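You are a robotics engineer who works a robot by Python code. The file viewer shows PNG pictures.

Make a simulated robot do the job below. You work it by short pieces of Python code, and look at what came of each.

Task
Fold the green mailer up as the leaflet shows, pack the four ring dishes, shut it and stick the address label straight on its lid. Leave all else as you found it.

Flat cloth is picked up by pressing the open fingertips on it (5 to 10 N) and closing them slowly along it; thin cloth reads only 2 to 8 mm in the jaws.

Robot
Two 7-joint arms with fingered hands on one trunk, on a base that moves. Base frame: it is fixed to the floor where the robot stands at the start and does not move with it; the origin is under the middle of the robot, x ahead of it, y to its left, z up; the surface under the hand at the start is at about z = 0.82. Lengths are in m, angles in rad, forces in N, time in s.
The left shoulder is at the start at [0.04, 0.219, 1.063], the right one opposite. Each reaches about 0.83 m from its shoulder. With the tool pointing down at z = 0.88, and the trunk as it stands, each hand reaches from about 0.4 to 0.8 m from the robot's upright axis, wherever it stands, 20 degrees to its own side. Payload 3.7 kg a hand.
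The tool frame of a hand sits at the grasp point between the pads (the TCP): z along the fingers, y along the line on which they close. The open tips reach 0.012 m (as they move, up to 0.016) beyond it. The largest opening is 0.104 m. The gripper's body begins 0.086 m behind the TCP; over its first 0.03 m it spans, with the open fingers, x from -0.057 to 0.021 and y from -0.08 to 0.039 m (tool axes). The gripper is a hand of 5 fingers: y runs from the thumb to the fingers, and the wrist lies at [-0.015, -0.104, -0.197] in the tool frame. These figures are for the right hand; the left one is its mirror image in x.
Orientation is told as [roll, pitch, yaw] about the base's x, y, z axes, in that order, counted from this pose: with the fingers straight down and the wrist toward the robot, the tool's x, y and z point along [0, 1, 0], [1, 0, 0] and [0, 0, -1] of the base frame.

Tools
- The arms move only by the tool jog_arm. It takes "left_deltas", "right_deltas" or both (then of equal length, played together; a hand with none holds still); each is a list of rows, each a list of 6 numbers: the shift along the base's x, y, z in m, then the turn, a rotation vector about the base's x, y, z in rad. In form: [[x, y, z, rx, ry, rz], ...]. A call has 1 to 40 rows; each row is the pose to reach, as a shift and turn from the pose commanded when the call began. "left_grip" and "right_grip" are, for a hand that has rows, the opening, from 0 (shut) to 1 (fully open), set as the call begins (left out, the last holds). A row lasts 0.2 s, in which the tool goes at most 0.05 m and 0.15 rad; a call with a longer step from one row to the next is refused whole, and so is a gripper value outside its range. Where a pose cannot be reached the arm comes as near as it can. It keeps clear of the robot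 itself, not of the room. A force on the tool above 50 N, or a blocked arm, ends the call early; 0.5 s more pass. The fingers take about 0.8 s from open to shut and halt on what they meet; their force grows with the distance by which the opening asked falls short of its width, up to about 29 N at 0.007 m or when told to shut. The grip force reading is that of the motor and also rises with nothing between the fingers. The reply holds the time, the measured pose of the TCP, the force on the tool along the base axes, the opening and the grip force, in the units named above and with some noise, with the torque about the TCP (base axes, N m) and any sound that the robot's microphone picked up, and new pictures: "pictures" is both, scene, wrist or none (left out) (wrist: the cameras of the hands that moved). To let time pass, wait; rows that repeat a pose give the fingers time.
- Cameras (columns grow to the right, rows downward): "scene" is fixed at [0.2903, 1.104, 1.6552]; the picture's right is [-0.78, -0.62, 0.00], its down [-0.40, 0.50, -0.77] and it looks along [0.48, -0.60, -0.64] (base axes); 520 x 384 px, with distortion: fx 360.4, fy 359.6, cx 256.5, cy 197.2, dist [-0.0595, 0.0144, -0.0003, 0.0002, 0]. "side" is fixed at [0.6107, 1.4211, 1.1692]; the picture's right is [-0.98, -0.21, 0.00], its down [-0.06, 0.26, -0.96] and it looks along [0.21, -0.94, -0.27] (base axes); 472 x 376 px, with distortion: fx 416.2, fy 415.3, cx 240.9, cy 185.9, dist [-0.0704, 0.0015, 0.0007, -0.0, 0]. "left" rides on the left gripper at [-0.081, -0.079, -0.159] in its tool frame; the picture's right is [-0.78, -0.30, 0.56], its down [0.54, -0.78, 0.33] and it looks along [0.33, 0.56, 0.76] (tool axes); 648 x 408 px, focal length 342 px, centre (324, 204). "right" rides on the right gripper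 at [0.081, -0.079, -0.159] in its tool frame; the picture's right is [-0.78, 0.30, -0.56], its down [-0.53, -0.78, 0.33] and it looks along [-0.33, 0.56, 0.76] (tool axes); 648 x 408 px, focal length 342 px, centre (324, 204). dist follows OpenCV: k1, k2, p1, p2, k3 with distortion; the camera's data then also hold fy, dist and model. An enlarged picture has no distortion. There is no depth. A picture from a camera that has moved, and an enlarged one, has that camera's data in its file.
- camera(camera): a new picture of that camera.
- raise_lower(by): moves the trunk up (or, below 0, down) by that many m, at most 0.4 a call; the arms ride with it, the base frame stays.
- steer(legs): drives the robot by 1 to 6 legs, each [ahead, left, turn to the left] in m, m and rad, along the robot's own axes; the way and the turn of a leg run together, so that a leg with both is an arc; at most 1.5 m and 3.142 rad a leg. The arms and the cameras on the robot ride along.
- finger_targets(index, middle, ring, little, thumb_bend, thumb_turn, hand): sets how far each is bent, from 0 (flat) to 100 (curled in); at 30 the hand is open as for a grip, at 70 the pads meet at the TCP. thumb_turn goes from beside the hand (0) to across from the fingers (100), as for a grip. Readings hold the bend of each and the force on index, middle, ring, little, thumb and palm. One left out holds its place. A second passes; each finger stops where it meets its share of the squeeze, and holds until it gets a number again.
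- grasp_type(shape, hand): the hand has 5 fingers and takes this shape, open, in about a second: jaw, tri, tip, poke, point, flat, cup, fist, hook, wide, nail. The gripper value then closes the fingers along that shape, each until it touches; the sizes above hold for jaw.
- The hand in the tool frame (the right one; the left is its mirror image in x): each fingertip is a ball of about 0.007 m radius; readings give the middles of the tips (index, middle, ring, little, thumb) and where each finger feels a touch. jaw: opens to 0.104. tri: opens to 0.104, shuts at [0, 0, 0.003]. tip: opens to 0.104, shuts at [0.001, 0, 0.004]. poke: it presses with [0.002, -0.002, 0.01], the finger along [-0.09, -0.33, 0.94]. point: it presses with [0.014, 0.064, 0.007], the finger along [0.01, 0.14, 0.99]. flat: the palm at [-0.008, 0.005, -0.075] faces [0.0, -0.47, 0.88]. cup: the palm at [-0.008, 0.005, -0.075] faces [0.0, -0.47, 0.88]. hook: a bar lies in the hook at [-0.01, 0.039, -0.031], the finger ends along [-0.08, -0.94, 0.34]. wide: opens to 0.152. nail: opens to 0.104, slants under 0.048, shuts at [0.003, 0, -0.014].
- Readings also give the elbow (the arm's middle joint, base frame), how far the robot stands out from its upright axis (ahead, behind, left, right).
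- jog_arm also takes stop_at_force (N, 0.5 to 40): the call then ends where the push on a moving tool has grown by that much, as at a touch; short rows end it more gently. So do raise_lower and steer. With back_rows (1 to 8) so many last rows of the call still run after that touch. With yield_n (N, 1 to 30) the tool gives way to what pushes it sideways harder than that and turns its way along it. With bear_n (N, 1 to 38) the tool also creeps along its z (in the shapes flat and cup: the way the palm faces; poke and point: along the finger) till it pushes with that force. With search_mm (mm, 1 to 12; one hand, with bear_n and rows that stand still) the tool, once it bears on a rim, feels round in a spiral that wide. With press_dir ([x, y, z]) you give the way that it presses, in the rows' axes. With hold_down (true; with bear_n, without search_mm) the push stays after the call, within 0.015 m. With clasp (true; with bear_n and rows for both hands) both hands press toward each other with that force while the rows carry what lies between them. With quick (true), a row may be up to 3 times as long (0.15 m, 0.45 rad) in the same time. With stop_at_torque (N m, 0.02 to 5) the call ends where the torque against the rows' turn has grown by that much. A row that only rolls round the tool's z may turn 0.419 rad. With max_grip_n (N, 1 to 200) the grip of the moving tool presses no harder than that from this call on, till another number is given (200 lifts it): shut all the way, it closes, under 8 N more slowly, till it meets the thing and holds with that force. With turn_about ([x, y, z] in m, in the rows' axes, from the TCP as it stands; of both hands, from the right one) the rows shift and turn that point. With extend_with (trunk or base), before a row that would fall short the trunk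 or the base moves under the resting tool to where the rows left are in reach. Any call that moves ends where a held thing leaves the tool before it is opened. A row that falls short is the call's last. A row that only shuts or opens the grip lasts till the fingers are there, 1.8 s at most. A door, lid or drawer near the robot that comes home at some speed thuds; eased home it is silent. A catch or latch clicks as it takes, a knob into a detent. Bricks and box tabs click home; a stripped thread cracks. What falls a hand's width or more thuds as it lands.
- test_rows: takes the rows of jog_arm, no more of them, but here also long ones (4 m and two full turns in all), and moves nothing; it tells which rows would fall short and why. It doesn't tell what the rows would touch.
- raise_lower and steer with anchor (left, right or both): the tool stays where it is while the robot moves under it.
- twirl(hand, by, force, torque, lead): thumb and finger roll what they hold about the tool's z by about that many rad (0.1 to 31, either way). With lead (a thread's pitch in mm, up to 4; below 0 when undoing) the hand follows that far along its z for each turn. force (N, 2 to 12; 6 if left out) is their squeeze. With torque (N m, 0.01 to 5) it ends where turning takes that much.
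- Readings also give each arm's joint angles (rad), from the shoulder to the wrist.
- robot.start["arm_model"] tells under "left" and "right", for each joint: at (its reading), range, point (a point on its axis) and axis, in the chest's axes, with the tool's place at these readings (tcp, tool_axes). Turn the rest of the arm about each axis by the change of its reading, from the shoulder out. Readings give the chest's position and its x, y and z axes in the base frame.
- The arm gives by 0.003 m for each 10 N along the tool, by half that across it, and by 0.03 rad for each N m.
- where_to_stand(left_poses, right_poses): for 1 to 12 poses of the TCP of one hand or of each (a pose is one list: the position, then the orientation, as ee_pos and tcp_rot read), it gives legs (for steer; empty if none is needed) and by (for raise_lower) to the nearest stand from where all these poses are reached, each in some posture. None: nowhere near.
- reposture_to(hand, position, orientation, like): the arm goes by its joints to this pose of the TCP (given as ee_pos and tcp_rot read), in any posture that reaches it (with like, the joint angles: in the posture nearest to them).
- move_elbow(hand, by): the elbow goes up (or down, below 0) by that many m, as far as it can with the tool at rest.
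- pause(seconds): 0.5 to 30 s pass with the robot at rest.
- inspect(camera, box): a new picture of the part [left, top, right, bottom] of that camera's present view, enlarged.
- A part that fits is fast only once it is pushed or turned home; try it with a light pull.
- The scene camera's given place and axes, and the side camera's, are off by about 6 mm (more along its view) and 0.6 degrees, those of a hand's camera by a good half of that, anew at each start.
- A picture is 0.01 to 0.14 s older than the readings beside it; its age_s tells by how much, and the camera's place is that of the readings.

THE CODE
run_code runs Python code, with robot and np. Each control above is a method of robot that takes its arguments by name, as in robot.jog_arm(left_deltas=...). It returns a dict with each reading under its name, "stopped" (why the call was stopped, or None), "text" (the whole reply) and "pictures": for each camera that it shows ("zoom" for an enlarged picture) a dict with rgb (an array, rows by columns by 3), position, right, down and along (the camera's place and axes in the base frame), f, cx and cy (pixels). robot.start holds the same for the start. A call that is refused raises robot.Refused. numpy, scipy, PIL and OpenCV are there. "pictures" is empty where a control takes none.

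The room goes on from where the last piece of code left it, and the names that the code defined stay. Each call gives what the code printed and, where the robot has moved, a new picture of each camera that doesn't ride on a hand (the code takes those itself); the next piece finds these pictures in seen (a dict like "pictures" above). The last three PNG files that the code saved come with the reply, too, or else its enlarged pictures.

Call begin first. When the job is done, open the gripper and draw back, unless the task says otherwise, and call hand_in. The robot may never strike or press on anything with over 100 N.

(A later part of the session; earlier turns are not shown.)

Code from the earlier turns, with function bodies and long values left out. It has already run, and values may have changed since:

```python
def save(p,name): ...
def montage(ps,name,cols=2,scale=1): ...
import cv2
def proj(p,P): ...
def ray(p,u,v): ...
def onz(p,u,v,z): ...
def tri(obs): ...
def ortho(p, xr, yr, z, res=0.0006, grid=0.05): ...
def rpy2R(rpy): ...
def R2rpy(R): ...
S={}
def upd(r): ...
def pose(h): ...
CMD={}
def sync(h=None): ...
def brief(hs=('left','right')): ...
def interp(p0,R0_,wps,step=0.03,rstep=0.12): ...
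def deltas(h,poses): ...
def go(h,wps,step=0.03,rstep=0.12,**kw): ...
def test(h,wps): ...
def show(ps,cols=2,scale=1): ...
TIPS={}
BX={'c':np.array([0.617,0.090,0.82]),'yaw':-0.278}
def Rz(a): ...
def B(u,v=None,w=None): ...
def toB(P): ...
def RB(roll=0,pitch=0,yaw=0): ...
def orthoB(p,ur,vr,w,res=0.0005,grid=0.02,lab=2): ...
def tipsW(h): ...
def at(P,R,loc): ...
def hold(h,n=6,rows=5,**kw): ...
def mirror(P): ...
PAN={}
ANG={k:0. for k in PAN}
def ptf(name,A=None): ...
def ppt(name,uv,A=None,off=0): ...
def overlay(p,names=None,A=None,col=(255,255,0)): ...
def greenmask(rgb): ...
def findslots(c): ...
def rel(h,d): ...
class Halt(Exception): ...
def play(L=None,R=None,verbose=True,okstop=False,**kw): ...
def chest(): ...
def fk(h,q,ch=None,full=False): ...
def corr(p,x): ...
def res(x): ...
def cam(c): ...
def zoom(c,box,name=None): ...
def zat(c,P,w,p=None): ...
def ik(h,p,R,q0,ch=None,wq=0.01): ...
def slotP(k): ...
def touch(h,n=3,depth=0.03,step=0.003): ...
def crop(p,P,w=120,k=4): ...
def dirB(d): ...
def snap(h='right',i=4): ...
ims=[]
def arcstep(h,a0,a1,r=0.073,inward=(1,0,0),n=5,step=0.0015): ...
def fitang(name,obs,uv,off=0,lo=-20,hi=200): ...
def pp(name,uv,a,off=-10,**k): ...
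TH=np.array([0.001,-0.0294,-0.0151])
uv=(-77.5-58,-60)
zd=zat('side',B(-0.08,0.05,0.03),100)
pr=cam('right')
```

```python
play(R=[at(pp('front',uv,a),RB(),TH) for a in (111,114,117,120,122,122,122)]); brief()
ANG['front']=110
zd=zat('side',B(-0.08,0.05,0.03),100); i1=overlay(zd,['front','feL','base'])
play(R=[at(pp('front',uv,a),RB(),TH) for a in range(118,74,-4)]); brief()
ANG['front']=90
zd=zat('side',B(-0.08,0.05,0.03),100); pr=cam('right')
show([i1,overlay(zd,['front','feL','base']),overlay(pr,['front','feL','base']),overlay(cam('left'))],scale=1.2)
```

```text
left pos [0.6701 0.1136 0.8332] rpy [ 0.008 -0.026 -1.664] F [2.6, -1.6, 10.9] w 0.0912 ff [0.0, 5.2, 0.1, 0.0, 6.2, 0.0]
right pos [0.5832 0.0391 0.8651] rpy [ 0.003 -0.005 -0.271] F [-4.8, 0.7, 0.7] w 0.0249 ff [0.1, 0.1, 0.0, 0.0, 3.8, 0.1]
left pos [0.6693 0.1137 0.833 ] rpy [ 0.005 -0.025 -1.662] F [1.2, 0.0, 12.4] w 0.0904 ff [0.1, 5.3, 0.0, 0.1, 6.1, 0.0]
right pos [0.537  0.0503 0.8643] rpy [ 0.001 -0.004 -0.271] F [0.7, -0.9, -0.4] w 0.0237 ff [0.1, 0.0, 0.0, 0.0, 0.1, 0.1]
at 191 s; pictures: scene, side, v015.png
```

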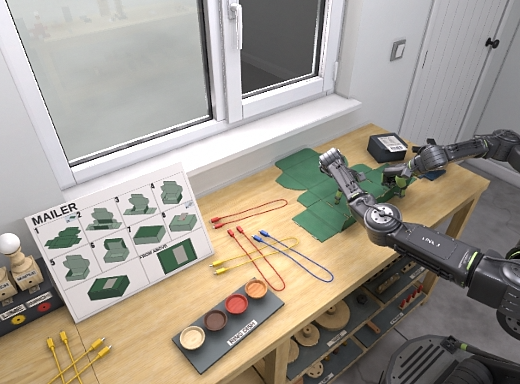

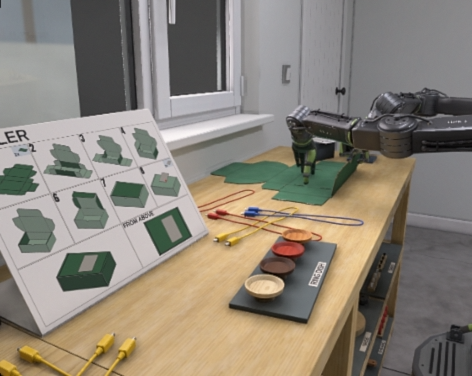

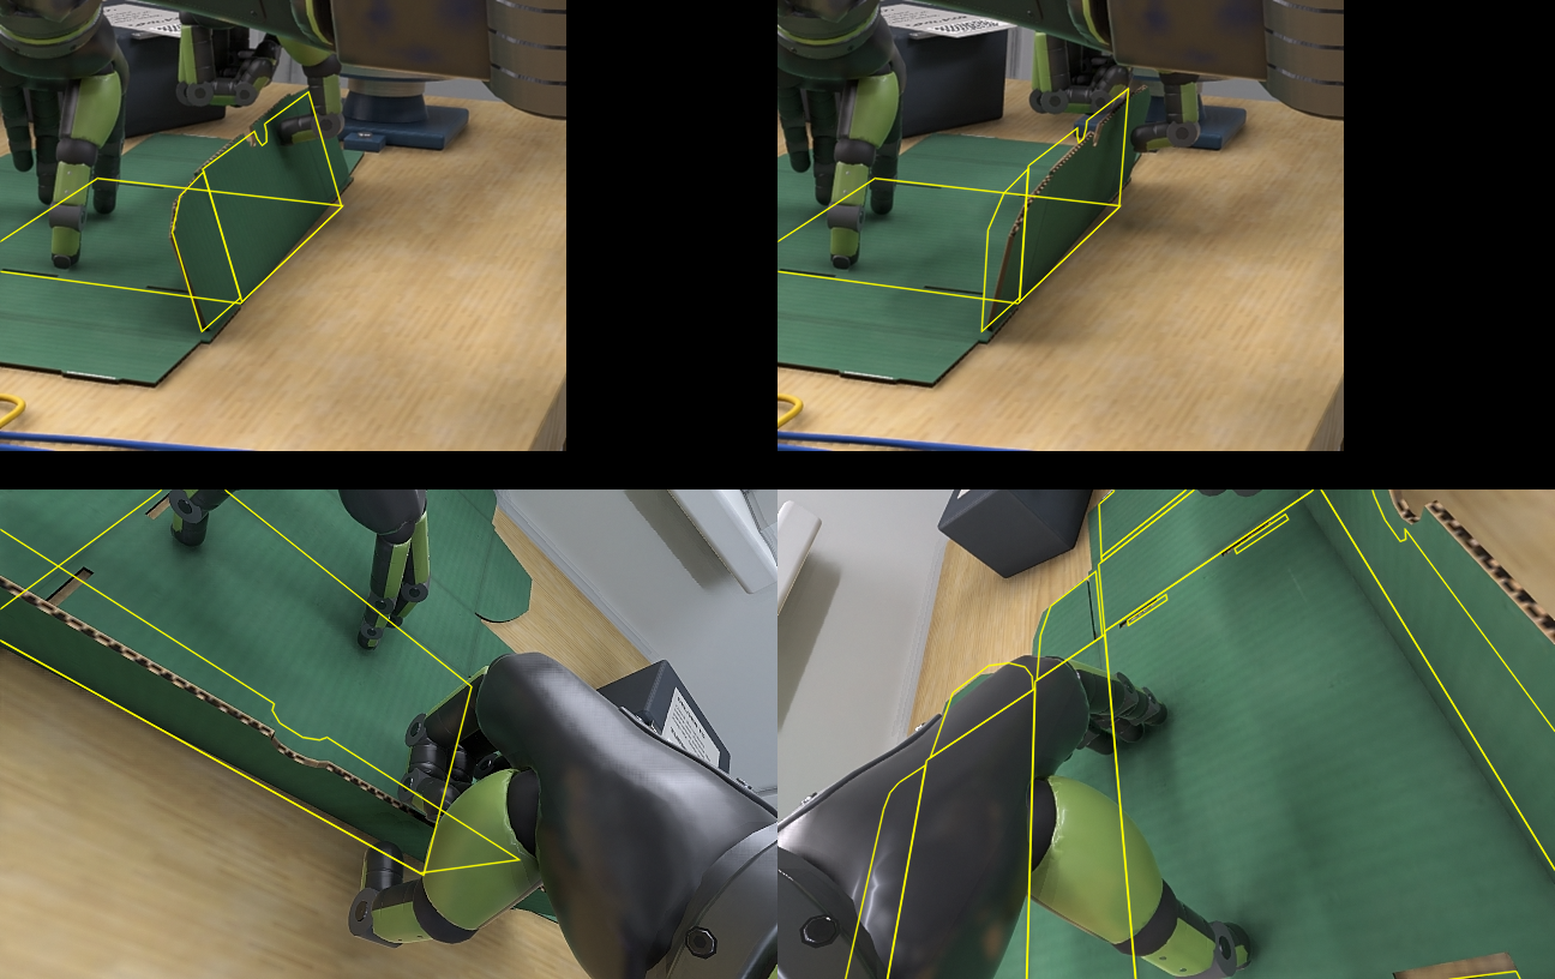

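```python
play(R=[at(pp('front',uv,a),RB(),TH) for a in list(range(82,135,4))+[136]*8]); brief()
ANG['front']=125
zd=zat('side',B(-0.08,0.05,0.03),100); i1=overlay(zd,['front','feL','base'])
play(R=[at(pp('front',uv,a),RB(),TH) for a in range(132,78,-4)]); brief()
ANG['front']=90
zd=zat('side',B(-0.08,0.05,0.03),100); pr=cam('right')
show([i1,overlay(zd,['front','feL','base']),overlay(pr,['front','feL','base'])],3)
```

```text
left pos [0.6671 0.1126 0.8319] rpy [ 0.007 -0.026 -1.661] F [1.3, -0.2, 12.2] w 0.0907 ff [0.0, 6.2, 0.0, 0.0, 6.2, 0.0]
right pos [0.5933 0.038  0.859 ] rpy [ 0.001 -0.004 -0.269] F [-3.0, 1.7, 2.9] w 0.0241 ff [0.0, 0.0, 0.1, 0.0, 4.1, 0.0]
left pos [0.6674 0.1127 0.8319] rpy [ 0.006 -0.027 -1.665] F [1.5, 0.4, 12.5] w 0.0905 ff [0.0, 6.1, 0.0, 0.1, 5.8, 0.0]
right pos [0.5411 0.0511 0.8662] rpy [ 0.003 -0.005 -0.271] F [0.3, 0.6, 4.4] w 0.0242 ff [2.8, 0.1, 0.1, 0.1, 0.0, 0.0]
at 204 s; pictures: scene, side, v016.png
```

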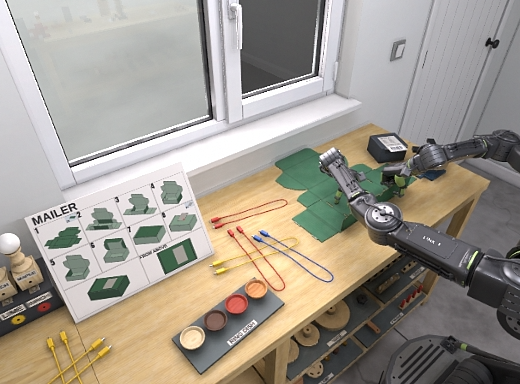

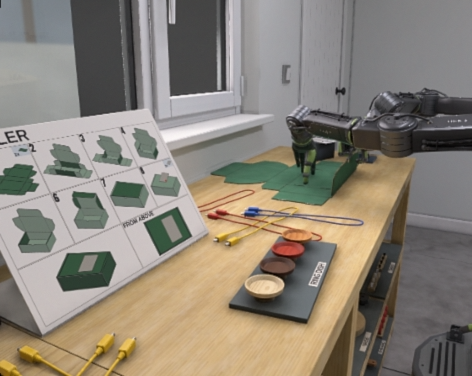

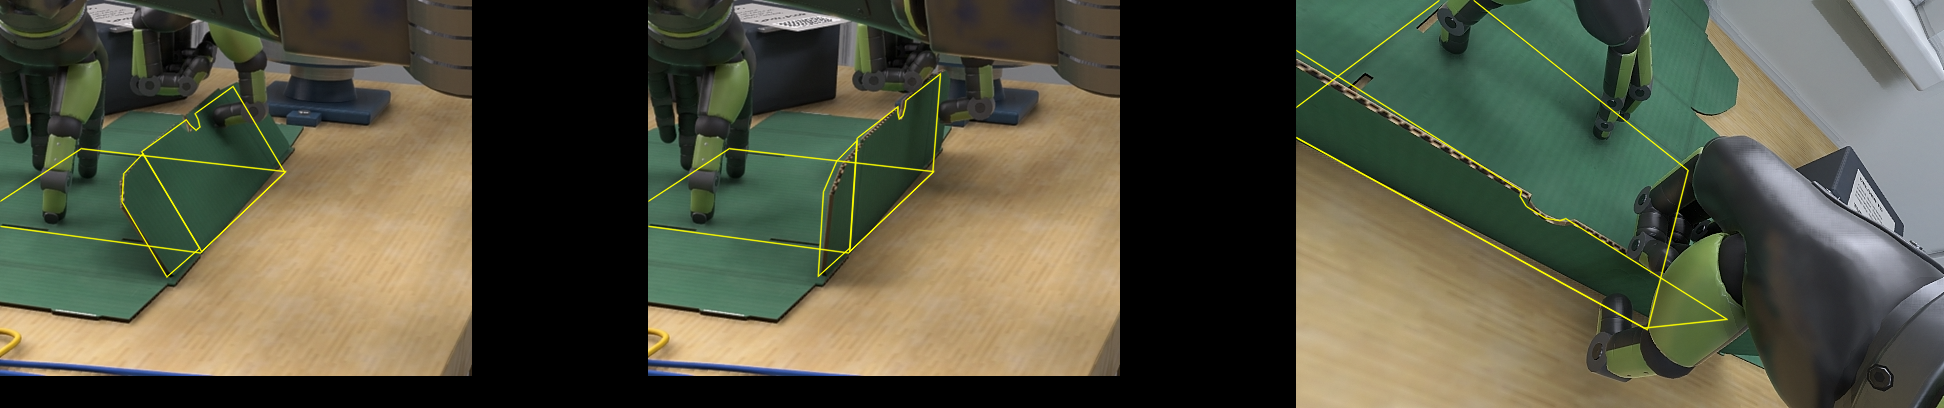

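```python
go('right',[rel('right',[0,0,0.015]),rel('right',[-0.03,-0.03,0.08])],step=0.01)
brief()
zd=zat('side',B(-0.08,0.05,0.03),100); pr=cam('right')
show([overlay(zd,['front','feL','base']),overlay(pr)],2,1.2)
```

```text
left pos [0.6673 0.1129 0.8318] rpy [ 0.006 -0.025 -1.667] F [1.1, 1.7, 11.7] w 0.0901 ff [0.1, 5.6, 0.0, 0.1, 5.8, 0.0]
right pos [0.5052 0.0313 0.9436] rpy [ 0.001 -0.004 -0.269] F [-0.2, 0.5, 0.7] w 0.0235 ff [0.0, 0.0, 0.0, 0.1, 0.1, 0.0]
at 210 s; pictures: scene, side, v017.png
```

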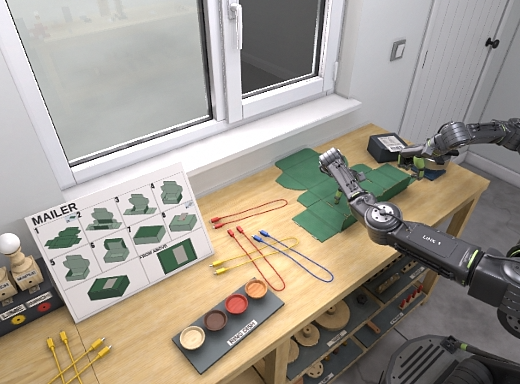

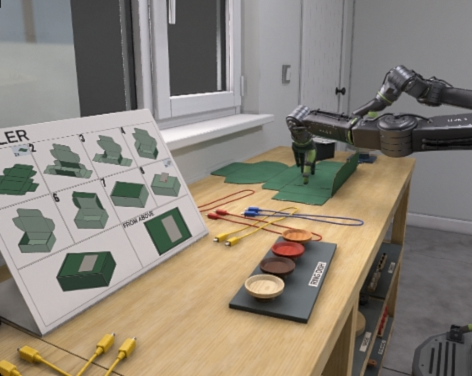

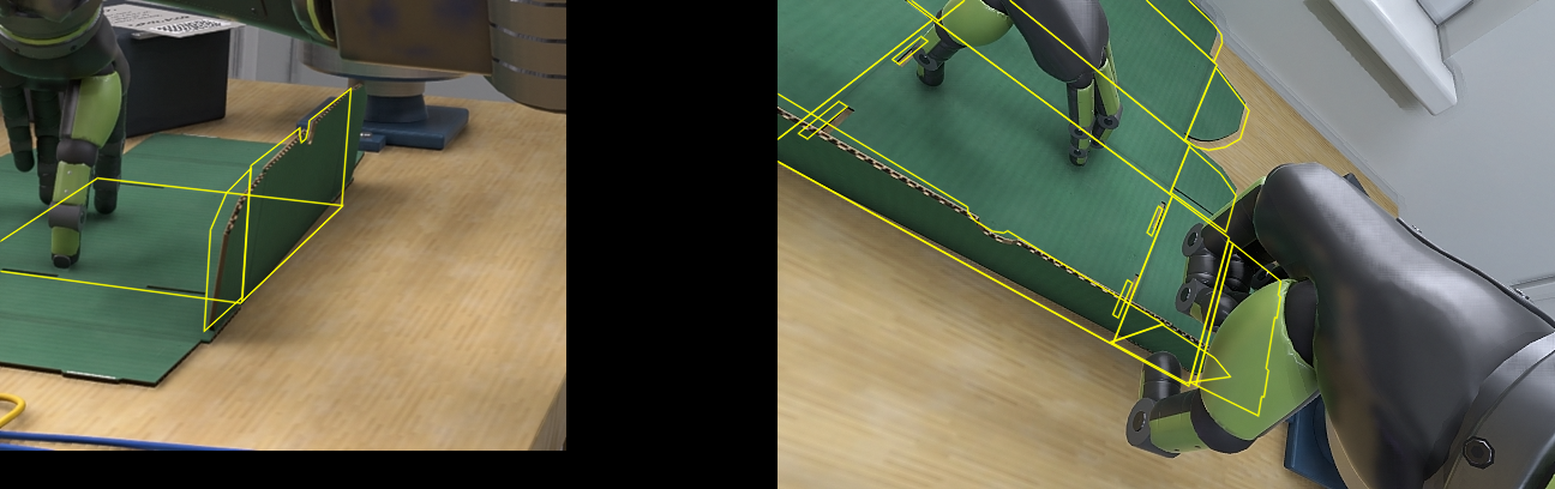

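```python
ANG['front']=86
go('right',[(B(-0.2,-0.26,0.25),RB(0,0,20))])
sync('left'); hold('left',7)
go('left',rel('left',[-0.145,0.008,0]),step=0.006,bear_n=7); brief()
go('left',rel('left',[0,0,0.16]),step=0.02)
BX['c']=B(-0.145,0.008,0)
pl=cam('left');pr=cam('right')
show([overlay(pl),overlay(pr),overlay(zoom('scene',[280,120,480,268])),overlay(zoom('side',[220,110,420,260]))])
```

```text
left pos [0.6674 0.1126 0.8319] rpy [ 0.004 -0.024 -1.665] F [1.8, 0.7, 6.9] w 0.0902 ff [0.0, 4.1, 0.0, 0.0, 2.7, 0.0]
left pos [0.5325 0.1588 0.8332] rpy [ 0.007 -0.025 -1.662] F [3.2, -1.4, 7.2] w 0.0893 ff [1.6, 2.7, 0.0, 0.1, 5.8, 0.0]
right pos [ 0.3622 -0.1073  1.0697] rpy [ 0.004 -0.008  0.081] F [-0.9, -0.4, -0.5] w 0.0235 ff [0.0, 0.1, 0.0, 0.0, 0.0, 0.0]
  !! left off by 0.0076 m 0.009 rad
at 225 s; pictures: scene, side, v018.png
```

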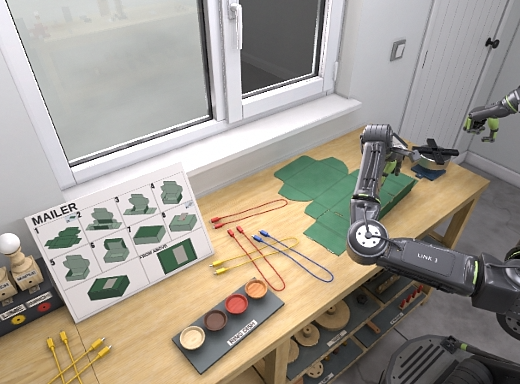

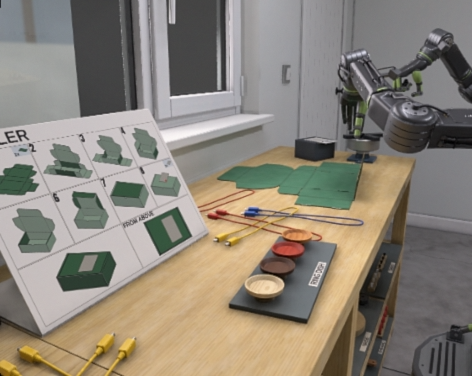

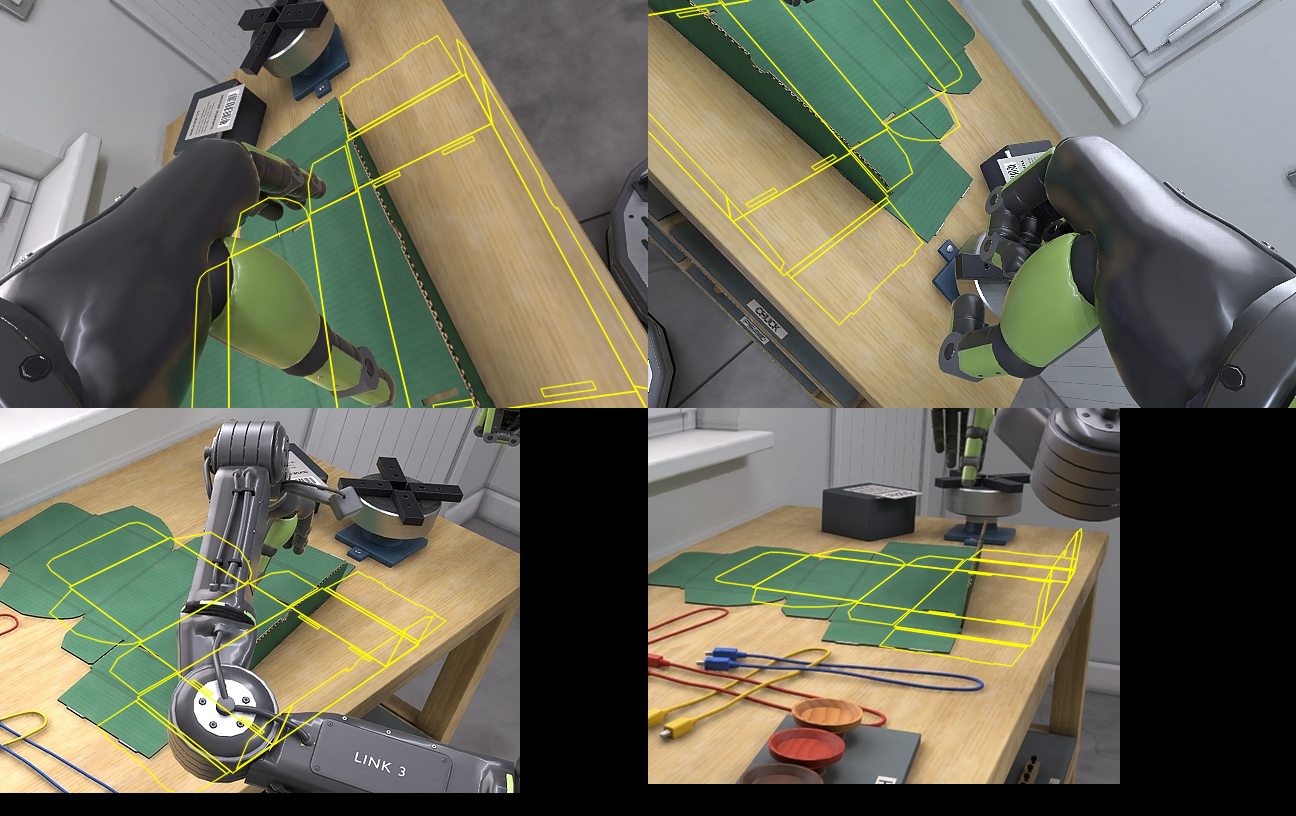

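```python
from scipy.optimize import minimize
def classes(p):
    a=cv2.GaussianBlur(np.asarray(p['rgb']).astype(np.float32),(0,0),0.7); r,g,b=a[...,0],a[...,1],a[...,2]
    green=(g-r>0.17*g)&(g>b*1.03)&(b>0.55*g)&(g>28)
    wood=(r>g*1.05)&(g>b*1.12)&(r>95)
    light=(np.minimum(np.minimum(r,g),b)>115)&~green&(np.abs(r-g)<14)
    return green.astype(np.float32)-wood.astype(np.float32)
BODY=[n for n in PAN if not n.startswith('slot')]
def clipnear(P,p,zn=0.03):
    d=(P-p['position'])@np.asarray(p['along'])-zn; out=[]
    for i in range(len(P)):
        j=(i+1)%len(P)
        if d[i]>0: out.append(P[i])
        if d[i]*d[j]<0: out.append(P[i]+(P[j]-P[i])*d[i]/(d[i]-d[j]))
    return np.array(out)
OL={n:np.array(PAN[n][1],float) for n in PAN}
def render(p,polys):
    m=np.zeros(p['rgb'].shape[:2],np.uint8)
    for P in polys:
        P=clipnear(P,p)
        if len(P)>2: cv2.fillPoly(m,[np.round(np.clip(proj(p,P)-0.5,-2e4,2e4)*16).astype(np.int32)],255,cv2.LINE_AA,4)
    return m
def fit(pics,keys=('x','y','yaw'),steps=(16,8,4,2,1,0.5),names=None):
    C=[classes(p) for p in pics]; names=names or BODY
    def score():
        polys=[B(ppt(n,OL[n],off=-1)) for n in names]
        return sum(float((render(p,polys)*c).sum())/255 for p,c in zip(pics,C))
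    def mv(k,d):
        if k=='x': BX['c']=B(d/1000,0,0)
        elif k=='y': BX['c']=B(0,d/1000,0)
        elif k=='yaw': BX['yaw']+=d*0.005
        else: ANG[k]+=d*0.8
    best=score()
    for st in steps:
        for it in range(12):
            imp=False
            for k in keys:
                for sg in(1,-1):
                    mv(k,sg*st); sc=score()
                    if sc>best+1: best=sc; imp=True; break
                    mv(k,-sg*st)
            if not imp: break
    print('fit c',BX['c'],'yaw %.4f'%BX['yaw'],{k:round(ANG[k],1) for k in keys if k in ANG})
def views(w=(200,200)): return [cam('left'),cam('right'),zat('scene',B(0.05,0,0.03),w[0]),zat('side',B(0.05,0,0.03),w[1])]
def fitshow(keys=('x','y','yaw'),steps=(16,8,4,2,1,0.5),use=(0,1,2,3),scale=1):
    V=views(); fit([V[i] for i in use],keys,steps); show([overlay(p) for p in V],2,scale); return V
BX['c']=B(0.10,0,0); BX['yaw']+=0.15
V=fitshow()
```

```text
fit c [0.588  0.1085 0.8205] yaw -0.1107 {}
at 225 s; pictures: v019.png
```

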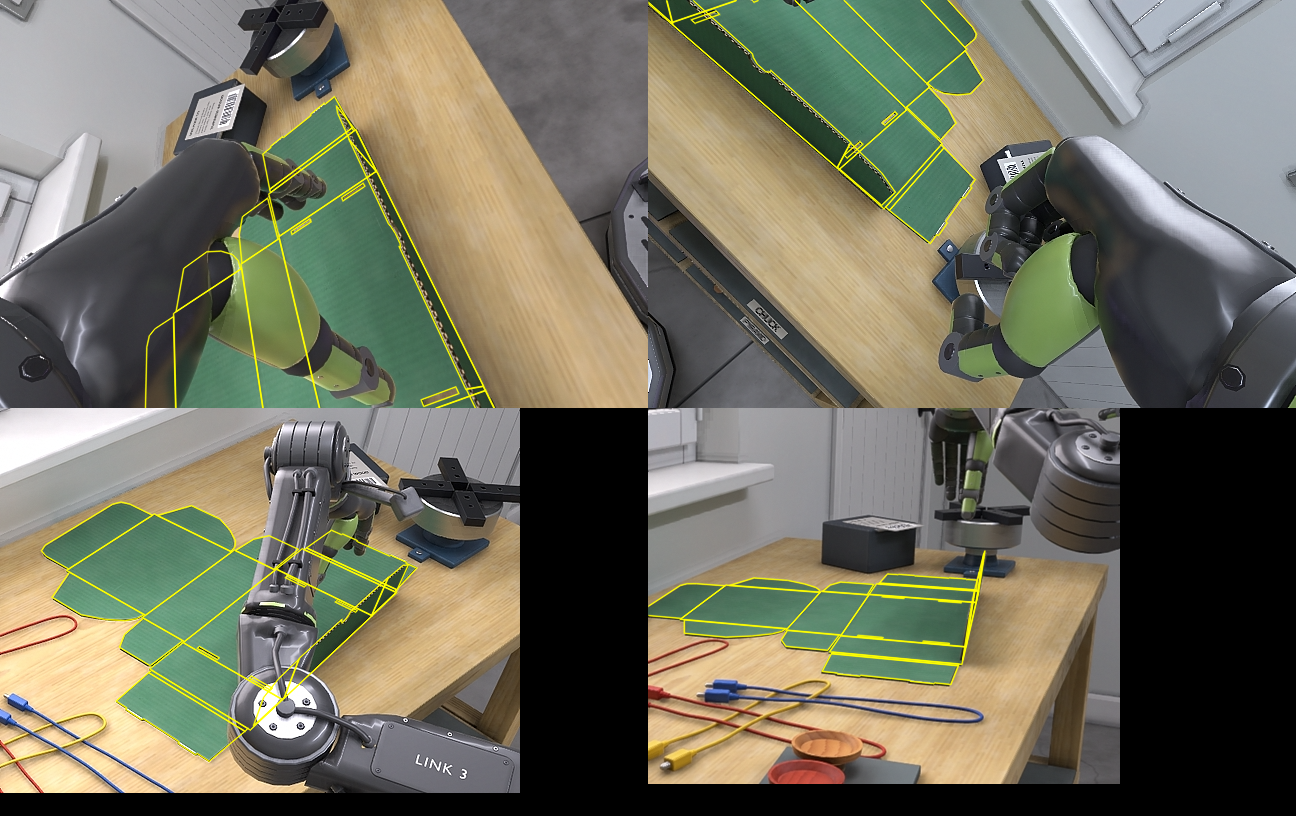

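```python
sync()
def grip(h,g,rows=4,**kw):
    return play(**{('L' if h=='left' else 'R'):[CMD[h]]*rows, h+'_grip':g},**kw)
go('left',(B(-0.081,0.035,0.13),RB()),left_grip=0.45)
go('left',(B(-0.081,0.035,0.04),RB()),step=0.015)
grip('left',0,5,max_grip_n=10); brief(['left']); print(S['left_fingertips'])
def boxmove(h,c,yaw,step=0.012,lift=0.0,**kw):
    p,R=CMD[h]; loc=toB(p); Rl=Rz(-BX['yaw'])@R
    n=int(np.ceil(max(np.linalg.norm(np.array(c)-BX['c'][:2])/step,abs(yaw-BX['yaw'])/0.03))); ps=[]
    for i in range(1,n+1):
        cc=np.r_[BX['c'][:2]+(np.array(c)-BX['c'][:2])*i/n,BX['c'][2]+lift]; yy=BX['yaw']+(yaw-BX['yaw'])*i/n
        ps.append((cc+Rz(yy)@loc,Rz(yy)@Rl))
    play(**{('L' if h=='left' else 'R'):ps},**kw); BX['c'][:2]=c; BX['yaw']=yaw
boxmove('left',[0.484,0.133],-0.25); brief(['left'])
V=fitshow()
```

```text
left pos [0.5158 0.1529 0.8609] rpy [ 0.003  0.002 -0.117] F [-0.1, -0.1, 0.0] w 0.0002 ff [4.5, 1.3, 3.1, 0.3, 8.8, 0.1]
[[-0.0059, 0.0026, 0.0039], [0.0101, 0.0046, 0.0026], [0.0283, 0.0025, 0.0018], [0.0434, 0.0026, -0.0115], [-0.0001, -0.0109, 0.003]]
left pos [0.4179 0.1862 0.8596] rpy [ 0.005 -0.001 -0.251] F [0.6, -0.1, 1.7] w 0.0003 ff [6.3, 1.1, 0.8, 0.1, 8.0, 0.1]
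fit c [0.4878 0.1422 0.8205] yaw -0.1100 {}
at 235 s; pictures: scene, side, v020.png
```

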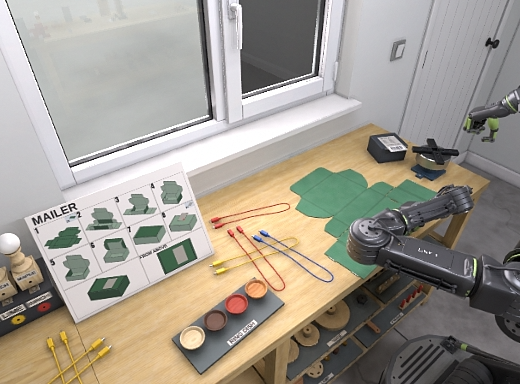

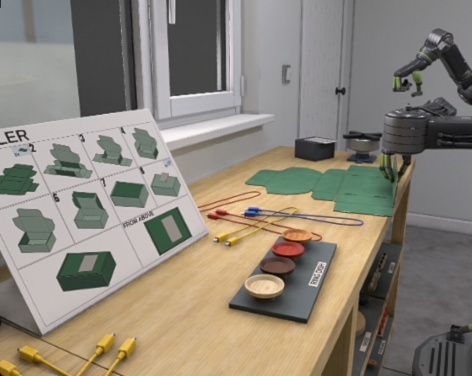

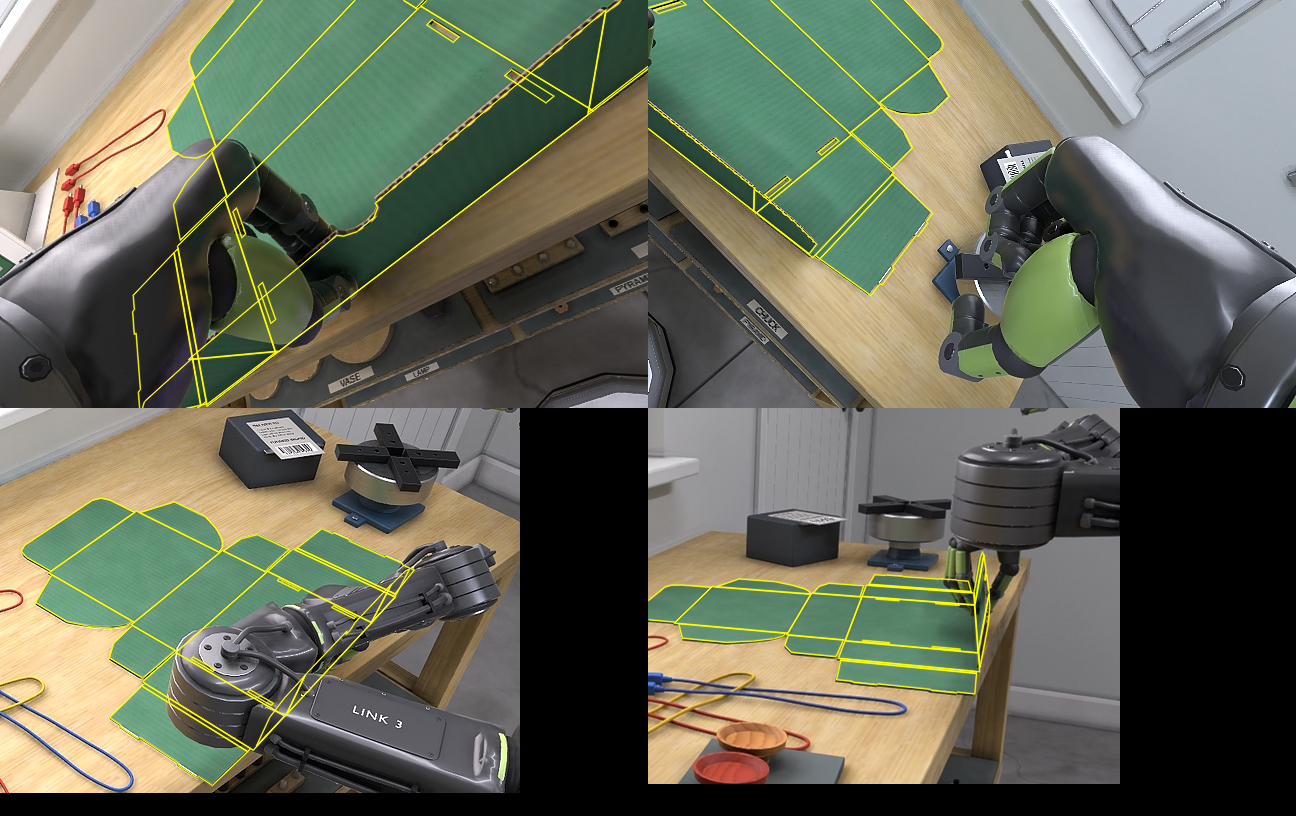

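```python
grip('left',0.45,4)
go('left',rel('left',[0,0,0.12]),step=0.02)
go('left',(B(-0.05,0.16,0.2),RB(0,0,0)))
upd(robot.raise_lower(by=0.07)); sync(); brief()
print(S['trunk travel left (down, up)'],S['left_elbow'],S['right_elbow'])
FT={}
for b in (0,15,30,40,50,60,70,85,100):
    upd(robot.finger_targets(index=b,middle=b,ring=b,little=b,thumb_bend=20,thumb_turn=97,hand='left')); upd(robot.pause(seconds=0.5)); FT[b]=np.array(S['left_fingertips']); print(b,S['left_bend'],S['left_fingertips'])
upd(robot.finger_targets(index=20,middle=20,ring=20,little=20,hand='left'))
for tb,tt in ((0,100),(30,100),(50,100),(70,100),(100,100),(0,50),(0,0),(30,0),(100,0),(100,40)):
    upd(robot.finger_targets(thumb_bend=tb,thumb_turn=tt,hand='left')); print(tb,tt,S['left_bend'][4:],S['left_fingertips'][4])
```

```text
left pos [0.4605 0.3076 1.0912] rpy [ 0.     0.007 -0.114] F [0.8, -0.2, 0.3] w 0.0472 ff [0.0, 0.0, 0.0, 0.1, 0.0, 0.0]
right pos [ 0.3643 -0.1072  1.1382] rpy [ 0.004 -0.008  0.079] F [-0.5, 0.3, 0.1] w 0.0235 ff [0.0, 0.1, 0.1, 0.1, 0.0, 0.1]
[-0.35, 0.121] [0.3805, 0.6156, 1.2061] [0.0845, -0.2932, 1.165]
0 [29.0, 26.0, 27.0, 31.0, 22.0, 95.0] [[-0.0087, 0.0646, -0.0013], [0.0104, 0.0661, 0.0032], [0.03, 0.0659, -0.0035], [0.0476, 0.0568, -0.0193], [-0.0056, -0.0679, -0.0011]]
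15 [17.0, 15.0, 16.0, 17.0, 19.0, 96.0] [[-0.0087, 0.0785, -0.0076], [0.0112, 0.0855, -0.0044], [0.0309, 0.0798, -0.0088], [0.0481, 0.0657, -0.0257], [-0.0075, -0.0672, -0.0003]]
30 [29.0, 29.0, 30.0, 30.0, 24.0, 94.0] [[-0.0069, 0.0617, 0.0015], [0.0107, 0.0612, 0.0038], [0.0282, 0.0599, 0.0], [0.0433, 0.0584, -0.0201], [-0.0054, -0.0686, -0.0018]]
40 [40.0, 40.0, 40.0, 40.0, 23.0, 95.0] [[-0.0059, 0.0466, 0.0046], [0.0112, 0.0462, 0.0039], [0.0266, 0.0451, 0.0009], [0.0437, 0.047, -0.0135], [-0.0047, -0.0683, -0.0013]]
50 [50.0, 50.0, 49.0, 50.0, 35.0, 95.0] [[-0.0057, 0.033, 0.0042], [0.0106, 0.0342, 0.0037], [0.027, 0.0341, 0.0009], [0.0426, 0.036, -0.0129], [-0.0043, -0.0644, -0.0009]]
60 [60.0, 60.0, 60.0, 59.0, 22.0, 94.0] [[-0.0054, 0.0196, 0.0042], [0.0108, 0.0204, 0.0035], [0.0285, 0.0204, 0.0014], [0.0433, 0.0228, -0.0128], [-0.0048, -0.0692, -0.002]]
70 [70.0, 70.0, 70.0, 70.0, 22.0, 94.0] [[-0.0048, 0.0065, 0.0038], [0.0107, 0.0071, 0.0041], [0.0284, 0.008, -0.0002], [0.0431, 0.0101, -0.0129], [-0.0057, -0.0679, -0.0014]]
85 [75.0, 78.0, 78.0, 78.0, 29.0, 96.0] [[-0.005, -0.0039, -0.0024], [0.0103, -0.0101, -0.0097], [0.0255, -0.0116, -0.0136], [0.0342, -0.0087, -0.0228], [-0.0057, -0.0679, -0.0014]]
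100 [81.0, 87.0, 87.0, 87.0, 28.0, 95.0] [[-0.004, -0.0138, -0.0151], [0.0091, -0.0215, -0.03], [0.0232, -0.0255, -0.033], [0.032, -0.0206, -0.0398], [-0.0047, -0.0681, -0.0008]]
0 100 [1.0, 96.0] [-0.0031, -0.0768, -0.0066]
30 100 [35.0, 98.0] [-0.0004, -0.0575, 0.0028]
50 100 [58.0, 99.0] [0.0, -0.0349, 0.0042]
70 100 [69.0, 100.0] [-0.0003, -0.0097, 0.0033]
100 100 [100.0, 74.0] [-0.0101, 0.0285, -0.0207]
0 50 [86.0, 42.0] [-0.0497, -0.0005, -0.0088]
0 0 [35.0, 23.0] [-0.094, -0.0318, -0.0426]
30 0 [35.0, 14.0] [-0.1054, -0.0349, -0.0673]
100 0 [79.0, 15.0] [-0.0903, 0.0142, -0.0554]
100 40 [99.0, 27.0] [-0.0491, 0.033, -0.036]
at 271 s; pictures: scene, side
```

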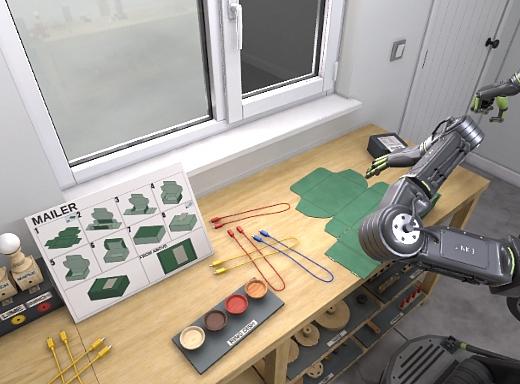

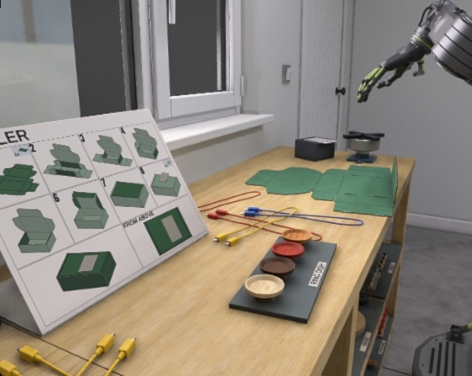

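```python
MCP=np.array([[-0.012,0.030,-0.085],[0.009,0.032,-0.085],[0.029,0.028,-0.087],[0.046,0.020,-0.092]])
LEN=np.array([[0.047,0.029,0.020],[0.047,0.030,0.020],[0.046,0.028,0.020],[0.043,0.025,0.019]])
def chain(base,tip,L,k,sgn):
    # planar chain in the y-z plane, bending toward -y (sgn=1) or +y (sgn=-1)
    d=tip-base; D=np.hypot(d[1],d[2]); bs=np.linspace(0,2.0,200)
    e=L[0]+L[1]*np.exp(1j*bs)+L[2]*np.exp(1j*bs*(1+k)); i=np.argmin(abs(abs(e)-D)); b=bs[i]
    pts=np.array([0,L[0],L[0]+L[1]*np.exp(1j*b),e[i]]); t=complex(sgn*d[1],d[2]); pts=pts*t/e[i]
    fr=np.array([0,L[0],L[0]+L[1],L.sum()])/L.sum()
    return np.stack([base[0]+d[0]*fr,base[1]+sgn*pts.real,base[2]+pts.imag],1)
def seg(a,b,r0,r1,n,name): return [(a+(b-a)*t,r0+(r1-r0)*t,name) for t in np.linspace(0,1,n)]
def hand_model(h,tips=None):
    tips=np.array(S[h+'_fingertips'] if tips is None else tips,float).copy()
    if h=='right': tips[:,0]*=-1
    sp=[]
    for i,nm in enumerate(['idx','mid','ring','lit']):
        J=chain(MCP[i],tips[i],LEN[i],0.75,1)
        sp+=seg(J[0],J[1],0.010,0.009,5,nm+'1')+seg(J[1],J[2],0.0085,0.008,4,nm+'2')[1:]+seg(J[2],J[3],0.0075,0.007,4,nm+'3')[1:]
        sp+=seg(MCP[i],np.array([0.015+(MCP[i][0]-0.017)*0.8,-0.05,-0.128]),0.012,0.02,6,'palm')
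    t=tips[4]; cmc=np.array([-0.006,-0.035,-0.095])
    J=chain(cmc,t,np.array([0.047,0.038,0.029]),2.0,-1)
    sp+=seg(J[0],J[1],0.018,0.013,5,'th1')+seg(J[1],J[2],0.0105,0.0095,5,'th2')[1:]+seg(J[2],J[3],0.0085,0.007,4,'th3')[1:]
    sp+=seg(np.array([0.015,-0.062,-0.142]),np.array([0.015,-0.104,-0.197]),0.036,0.048,4,'wrist')
    sp+=[(np.array([-0.086,-0.086,-0.169]),0.024,'cam')]+seg(np.array([-0.075,-0.088,-0.172]),np.array([-0.02,-0.09,-0.175]),0.008,0.008,4,'cam')
    C=np.array([s_[0] for s_ in sp]); 
    if h=='right': C[:,0]*=-1
    return C,np.array([s_[1] for s_ in sp]),[s_[2] for s_ in sp]
def drawhand(im,p,h,ps=None,tips=None):
    C,r,_=hand_model(h,tips); P,R=ps or pose(h); W=P+C@R.T
    for w,rr in zip(W,r):
        d=(w-p['position'])@np.asarray(p['along'])
        if d>0.03: u,v=proj(p,w); cv2.circle(im,(int(u),int(v)),int(rr*p['f']/d),(255,0,255),1)
    return im
sync(); ims=[]
for sh,g in(('jaw',0.5),('nail',0.4),('point',None)):
    upd(robot.grasp_type(shape=sh,hand='left'))
    if g: grip('left',g,5)
    else: upd(robot.pause(seconds=0.7))
    TIPS[sh]=np.array(S['left_fingertips'])
    for c,w in(('side',90),('scene',110)):
        z=zat(c,pose('left')[0]+[-0.03,0,0.08],w); ims.append(drawhand(np.ascontiguousarray(z['rgb']).copy(),z,'left'))
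show([ims[i] for i in(0,2,4,1,3,5)],3)
```

```text
at 280 s; pictures: scene, side, v021.png
```

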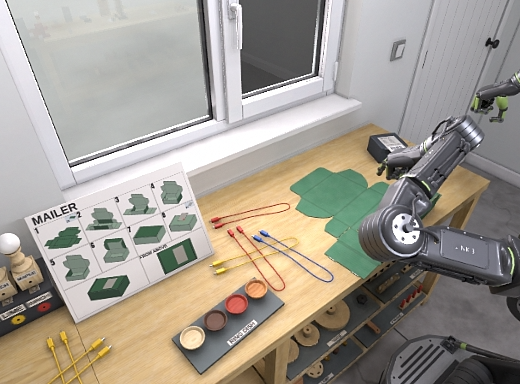

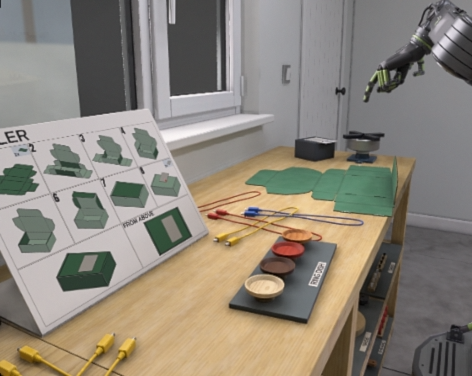

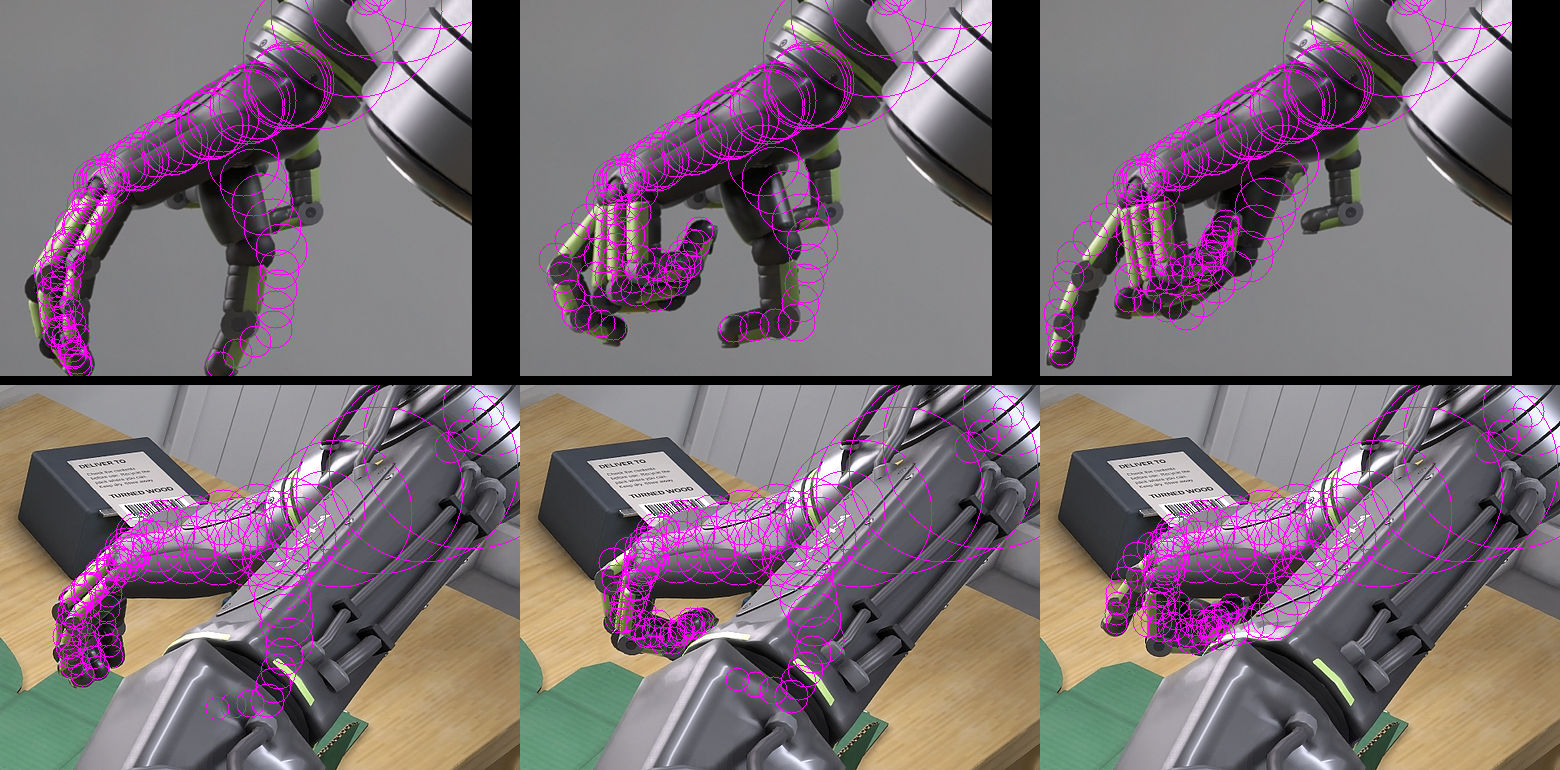

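```python
MCP=np.array([[-0.012,0.028,-0.083],[0.009,0.030,-0.083],[0.029,0.026,-0.085],[0.046,0.019,-0.090]])
LEN=np.array([[0.047,0.028,0.018],[0.047,0.029,0.018],[0.046,0.027,0.018],[0.043,0.025,0.017]])
def hand_model(h,tips=None):
    tips=np.array(S[h+'_fingertips'] if tips is None else tips,float).copy()
    if h=='right': tips[:,0]*=-1
    sp=[]
    for i,nm in enumerate(['idx','mid','ring','lit']):
        J=chain(MCP[i],tips[i],LEN[i],0.8,1)
        sp+=seg(J[0],J[1],0.010,0.009,5,nm+'1')+seg(J[1],J[2],0.0085,0.008,4,nm+'2')[1:]+seg(J[2],J[3],0.0075,0.007,4,nm+'3')[1:]
        sp+=seg(MCP[i],np.array([0.015+(MCP[i][0]-0.017)*0.8,-0.05,-0.124]),0.012,0.021,6,'palm')
    J=chain(np.array([-0.006,-0.022,-0.093]),tips[4],np.array([0.042,0.036,0.029]),2.5,-1)
    sp+=seg(J[0],J[1],0.018,0.013,5,'th1')+seg(J[1],J[2],0.0105,0.0095,5,'th2')[1:]+seg(J[2],J[3],0.0085,0.007,4,'th3')[1:]
    sp+=seg(np.array([0.015,-0.062,-0.142]),np.array([0.015,-0.104,-0.197]),0.036,0.048,4,'wrist')
    sp+=[(np.array([-0.086,-0.086,-0.169]),0.024,'cam')]+seg(np.array([-0.075,-0.088,-0.172]),np.array([-0.02,-0.09,-0.175]),0.008,0.008,4,'cam')
    C=np.array([s_[0] for s_ in sp])
    if h=='right': C[:,0]*=-1
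    return C,np.array([s_[1] for s_ in sp]),[s_[2] for s_ in sp]
def mir(t): t=np.array(t,float).copy(); t[:,0]*=-1; return t
def polydist(Q,ol):
    a=ol; b=np.roll(ol,-1,0); e=b-a; t=np.clip(((Q[:,None]-a)*e).sum(-1)/(e*e).sum(-1),0,1)
    d=np.linalg.norm(Q[:,None]-a-t[...,None]*e,axis=-1).min(1)
    with np.errstate(all='ignore'):
        cr=((a[:,1]>Q[:,None,1])!=(b[:,1]>Q[:,None,1]))&(Q[:,None,0]<e[:,0]*(Q[:,None,1]-a[:,1])/e[:,1]+a[:,0])
    return np.where(cr.sum(1)%2==1,0,d)
def clear(h,ps,tips=None,A=None,thr=0.008,other=None,skip=()):
    C,r,nm=hand_model(h,tips); W=ps[0]+C@ps[1].T; Q=toB(W); AA=dict(ANG); AA.update(A or {}); out={}
    def add(d,n):
        for i in np.where(d<thr)[0]:
            k=nm[i]+'-'+n; out[k]=min(out.get(k,1e9),round(d[i]*1000))
    for n in BODY:
        if n in skip: continue
        R,t=ptf(n,AA); q=(Q-t)@R; d=np.hypot(polydist(q[:,:2],OL[n]/1000),np.maximum(abs(q[:,2]+0.0015)-0.0015,0))-r; add(d,n)
    ontab=W[:,:2]@np.array([0.972,-0.233])>0.351-r
    add(np.where(ontab,W[:,2]-0.8205-r,1),'table')
    for n,(c,rad,top) in OBST.items(): add(np.hypot(np.maximum(np.linalg.norm(W[:,:2]-c,axis=1)-rad,0),np.maximum(W[:,2]-top,0))-r,n)
    if other:
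        h2='left' if h=='right' else 'right'; C2,r2,n2=hand_model(h2,other[1]); W2=other[0][0]+C2@other[0][1].T
        add((np.linalg.norm(W[:,None]-W2,axis=-1)-r2).min(1)-r-0.015,'OTHER')
    return out
pr0=corr(pr,np.zeros(6)); 
zs=zat('scene',[0.55,-0.27,0.88],90); zd=zat('side',[0.55,-0.27,0.88],90)
show([zs,zd],2,1.4)
OBST={}
jawL=np.array([[-0.0066,0.0581,0.0034],[0.0114,0.0587,0.0038],[0.0275,0.0596,-0.0006],[0.0423,0.0567,-0.0189],[0.0006,-0.0589,0.0019]]); TIPS['jawopen']=jawL
for yaw in (40,55,70):
  for roll in (0,15):
    R=RB(roll,0,yaw); ps=at(B(-0.06,-0.08,0.0105),R,mir(jawL)[4]); print(yaw,roll,toB(ps[0]+R@mir(jawL)[1]),clear('right',ps,mir(jawL),{'back':125},skip=('base',)))
```

```text
40 0 [ 0.037  -0.0127  0.0086] {'th2-front': 7, 'mid1-back': -2, 'mid2-back': 3, 'ring1-back': -6, 'ring2-back': -3, 'ring3-back': 7, 'lit1-back': 6, 'lit2-back': -3, 'lit3-back': -7, 'idx1-lid': 2, 'palm-lid': -17, 'mid1-lid': -10, 'ring1-lid': -9, 'ring2-lid': 8, 'lit1-lid': 4, 'lit2-lid': 6, 'wrist-lid': -21, 'wrist-tuck': -25, 'palm-wingR': -9, 'wrist-wingR': -20, 'idx3-table': 2, 'mid3-table': 2, 'ring3-table': 6, 'th3-table': 3}
40 15 [ 0.0365 -0.012   0.0059] {'idx1-back': 4, 'mid1-back': -9, 'mid2-back': 1, 'ring1-back': -9, 'ring2-back': -2, 'lit1-back': 6, 'lit2-back': -5, 'lit3-back': -7, 'idx1-lid': -10, 'palm-lid': -17, 'mid1-lid': -10, 'ring1-lid': -6, 'lit1-lid': 6, 'th1-lid': 4, 'wrist-lid': -21, 'wrist-tuck': 0, 'palm-wingR': -19, 'wrist-wingR': -38, 'idx3-table': 4, 'mid3-table': -1, 'ring3-table': -1, 'th3-table': 3}
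55 0 [0.0163 0.0101 0.0086] {'th2-front': 7, 'ring1-back': 6, 'lit1-back': -2, 'lit2-back': -8, 'lit3-back': 0, 'mid1-lid': 3, 'palm-lid': -17, 'ring1-lid': -10, 'lit1-lid': -5, 'lit2-lid': -7, 'wrist-lid': -26, 'wrist-tuck': -29, 'palm-wingR': -6, 'wrist-wingR': -25, 'idx3-table': 2, 'mid3-table': 2, 'ring3-table': 6, 'th3-table': 3}
55 15 [0.0156 0.0106 0.0059] {'mid1-back': 7, 'ring1-back': -3, 'lit1-back': -3, 'lit2-back': -8, 'lit3-back': 2, 'idx1-lid': 2, 'palm-lid': -20, 'mid1-lid': -9, 'ring1-lid': -9, 'lit1-lid': 0, 'th1-lid': 8, 'wrist-lid': -32, 'cam-lid': 7, 'wrist-tuck': -1, 'cam-tuck': 8, 'palm-wingR': -18, 'wrist-wingR': -36, 'cam-wingR': 8, 'idx3-table': 4, 'mid3-table': -1, 'ring3-table': -1, 'th3-table': 3}
70 0 [-0.0096  0.0268  0.0086] {'th2-front': 8, 'palm-lid': -16, 'ring1-lid': 3, 'lit1-lid': -10, 'lit2-lid': 5, 'wrist-lid': -32, 'wrist-tuck': -32, 'palm-wingR': 3, 'wrist-wingR': -29, 'idx3-table': 2, 'mid3-table': 2, 'ring3-table': 6, 'th3-table': 3}
70 15 [-0.0104  0.0271  0.0059] {'lit1-back': -4, 'lit2-back': 3, 'palm-lid': -21, 'mid1-lid': 5, 'ring1-lid': -8, 'lit1-lid': -10, 'lit2-lid': 5, 'wrist-lid': -32, 'cam-lid': 3, 'wrist-tuck': 0, 'cam-tuck': 4, 'palm-wingR': -6, 'wrist-wingR': -28, 'cam-wingR': 1, 'idx3-table': 4, 'mid3-table': -1, 'ring3-table': -1, 'th3-table': 3}
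at 280 s; pictures: v022.png
```

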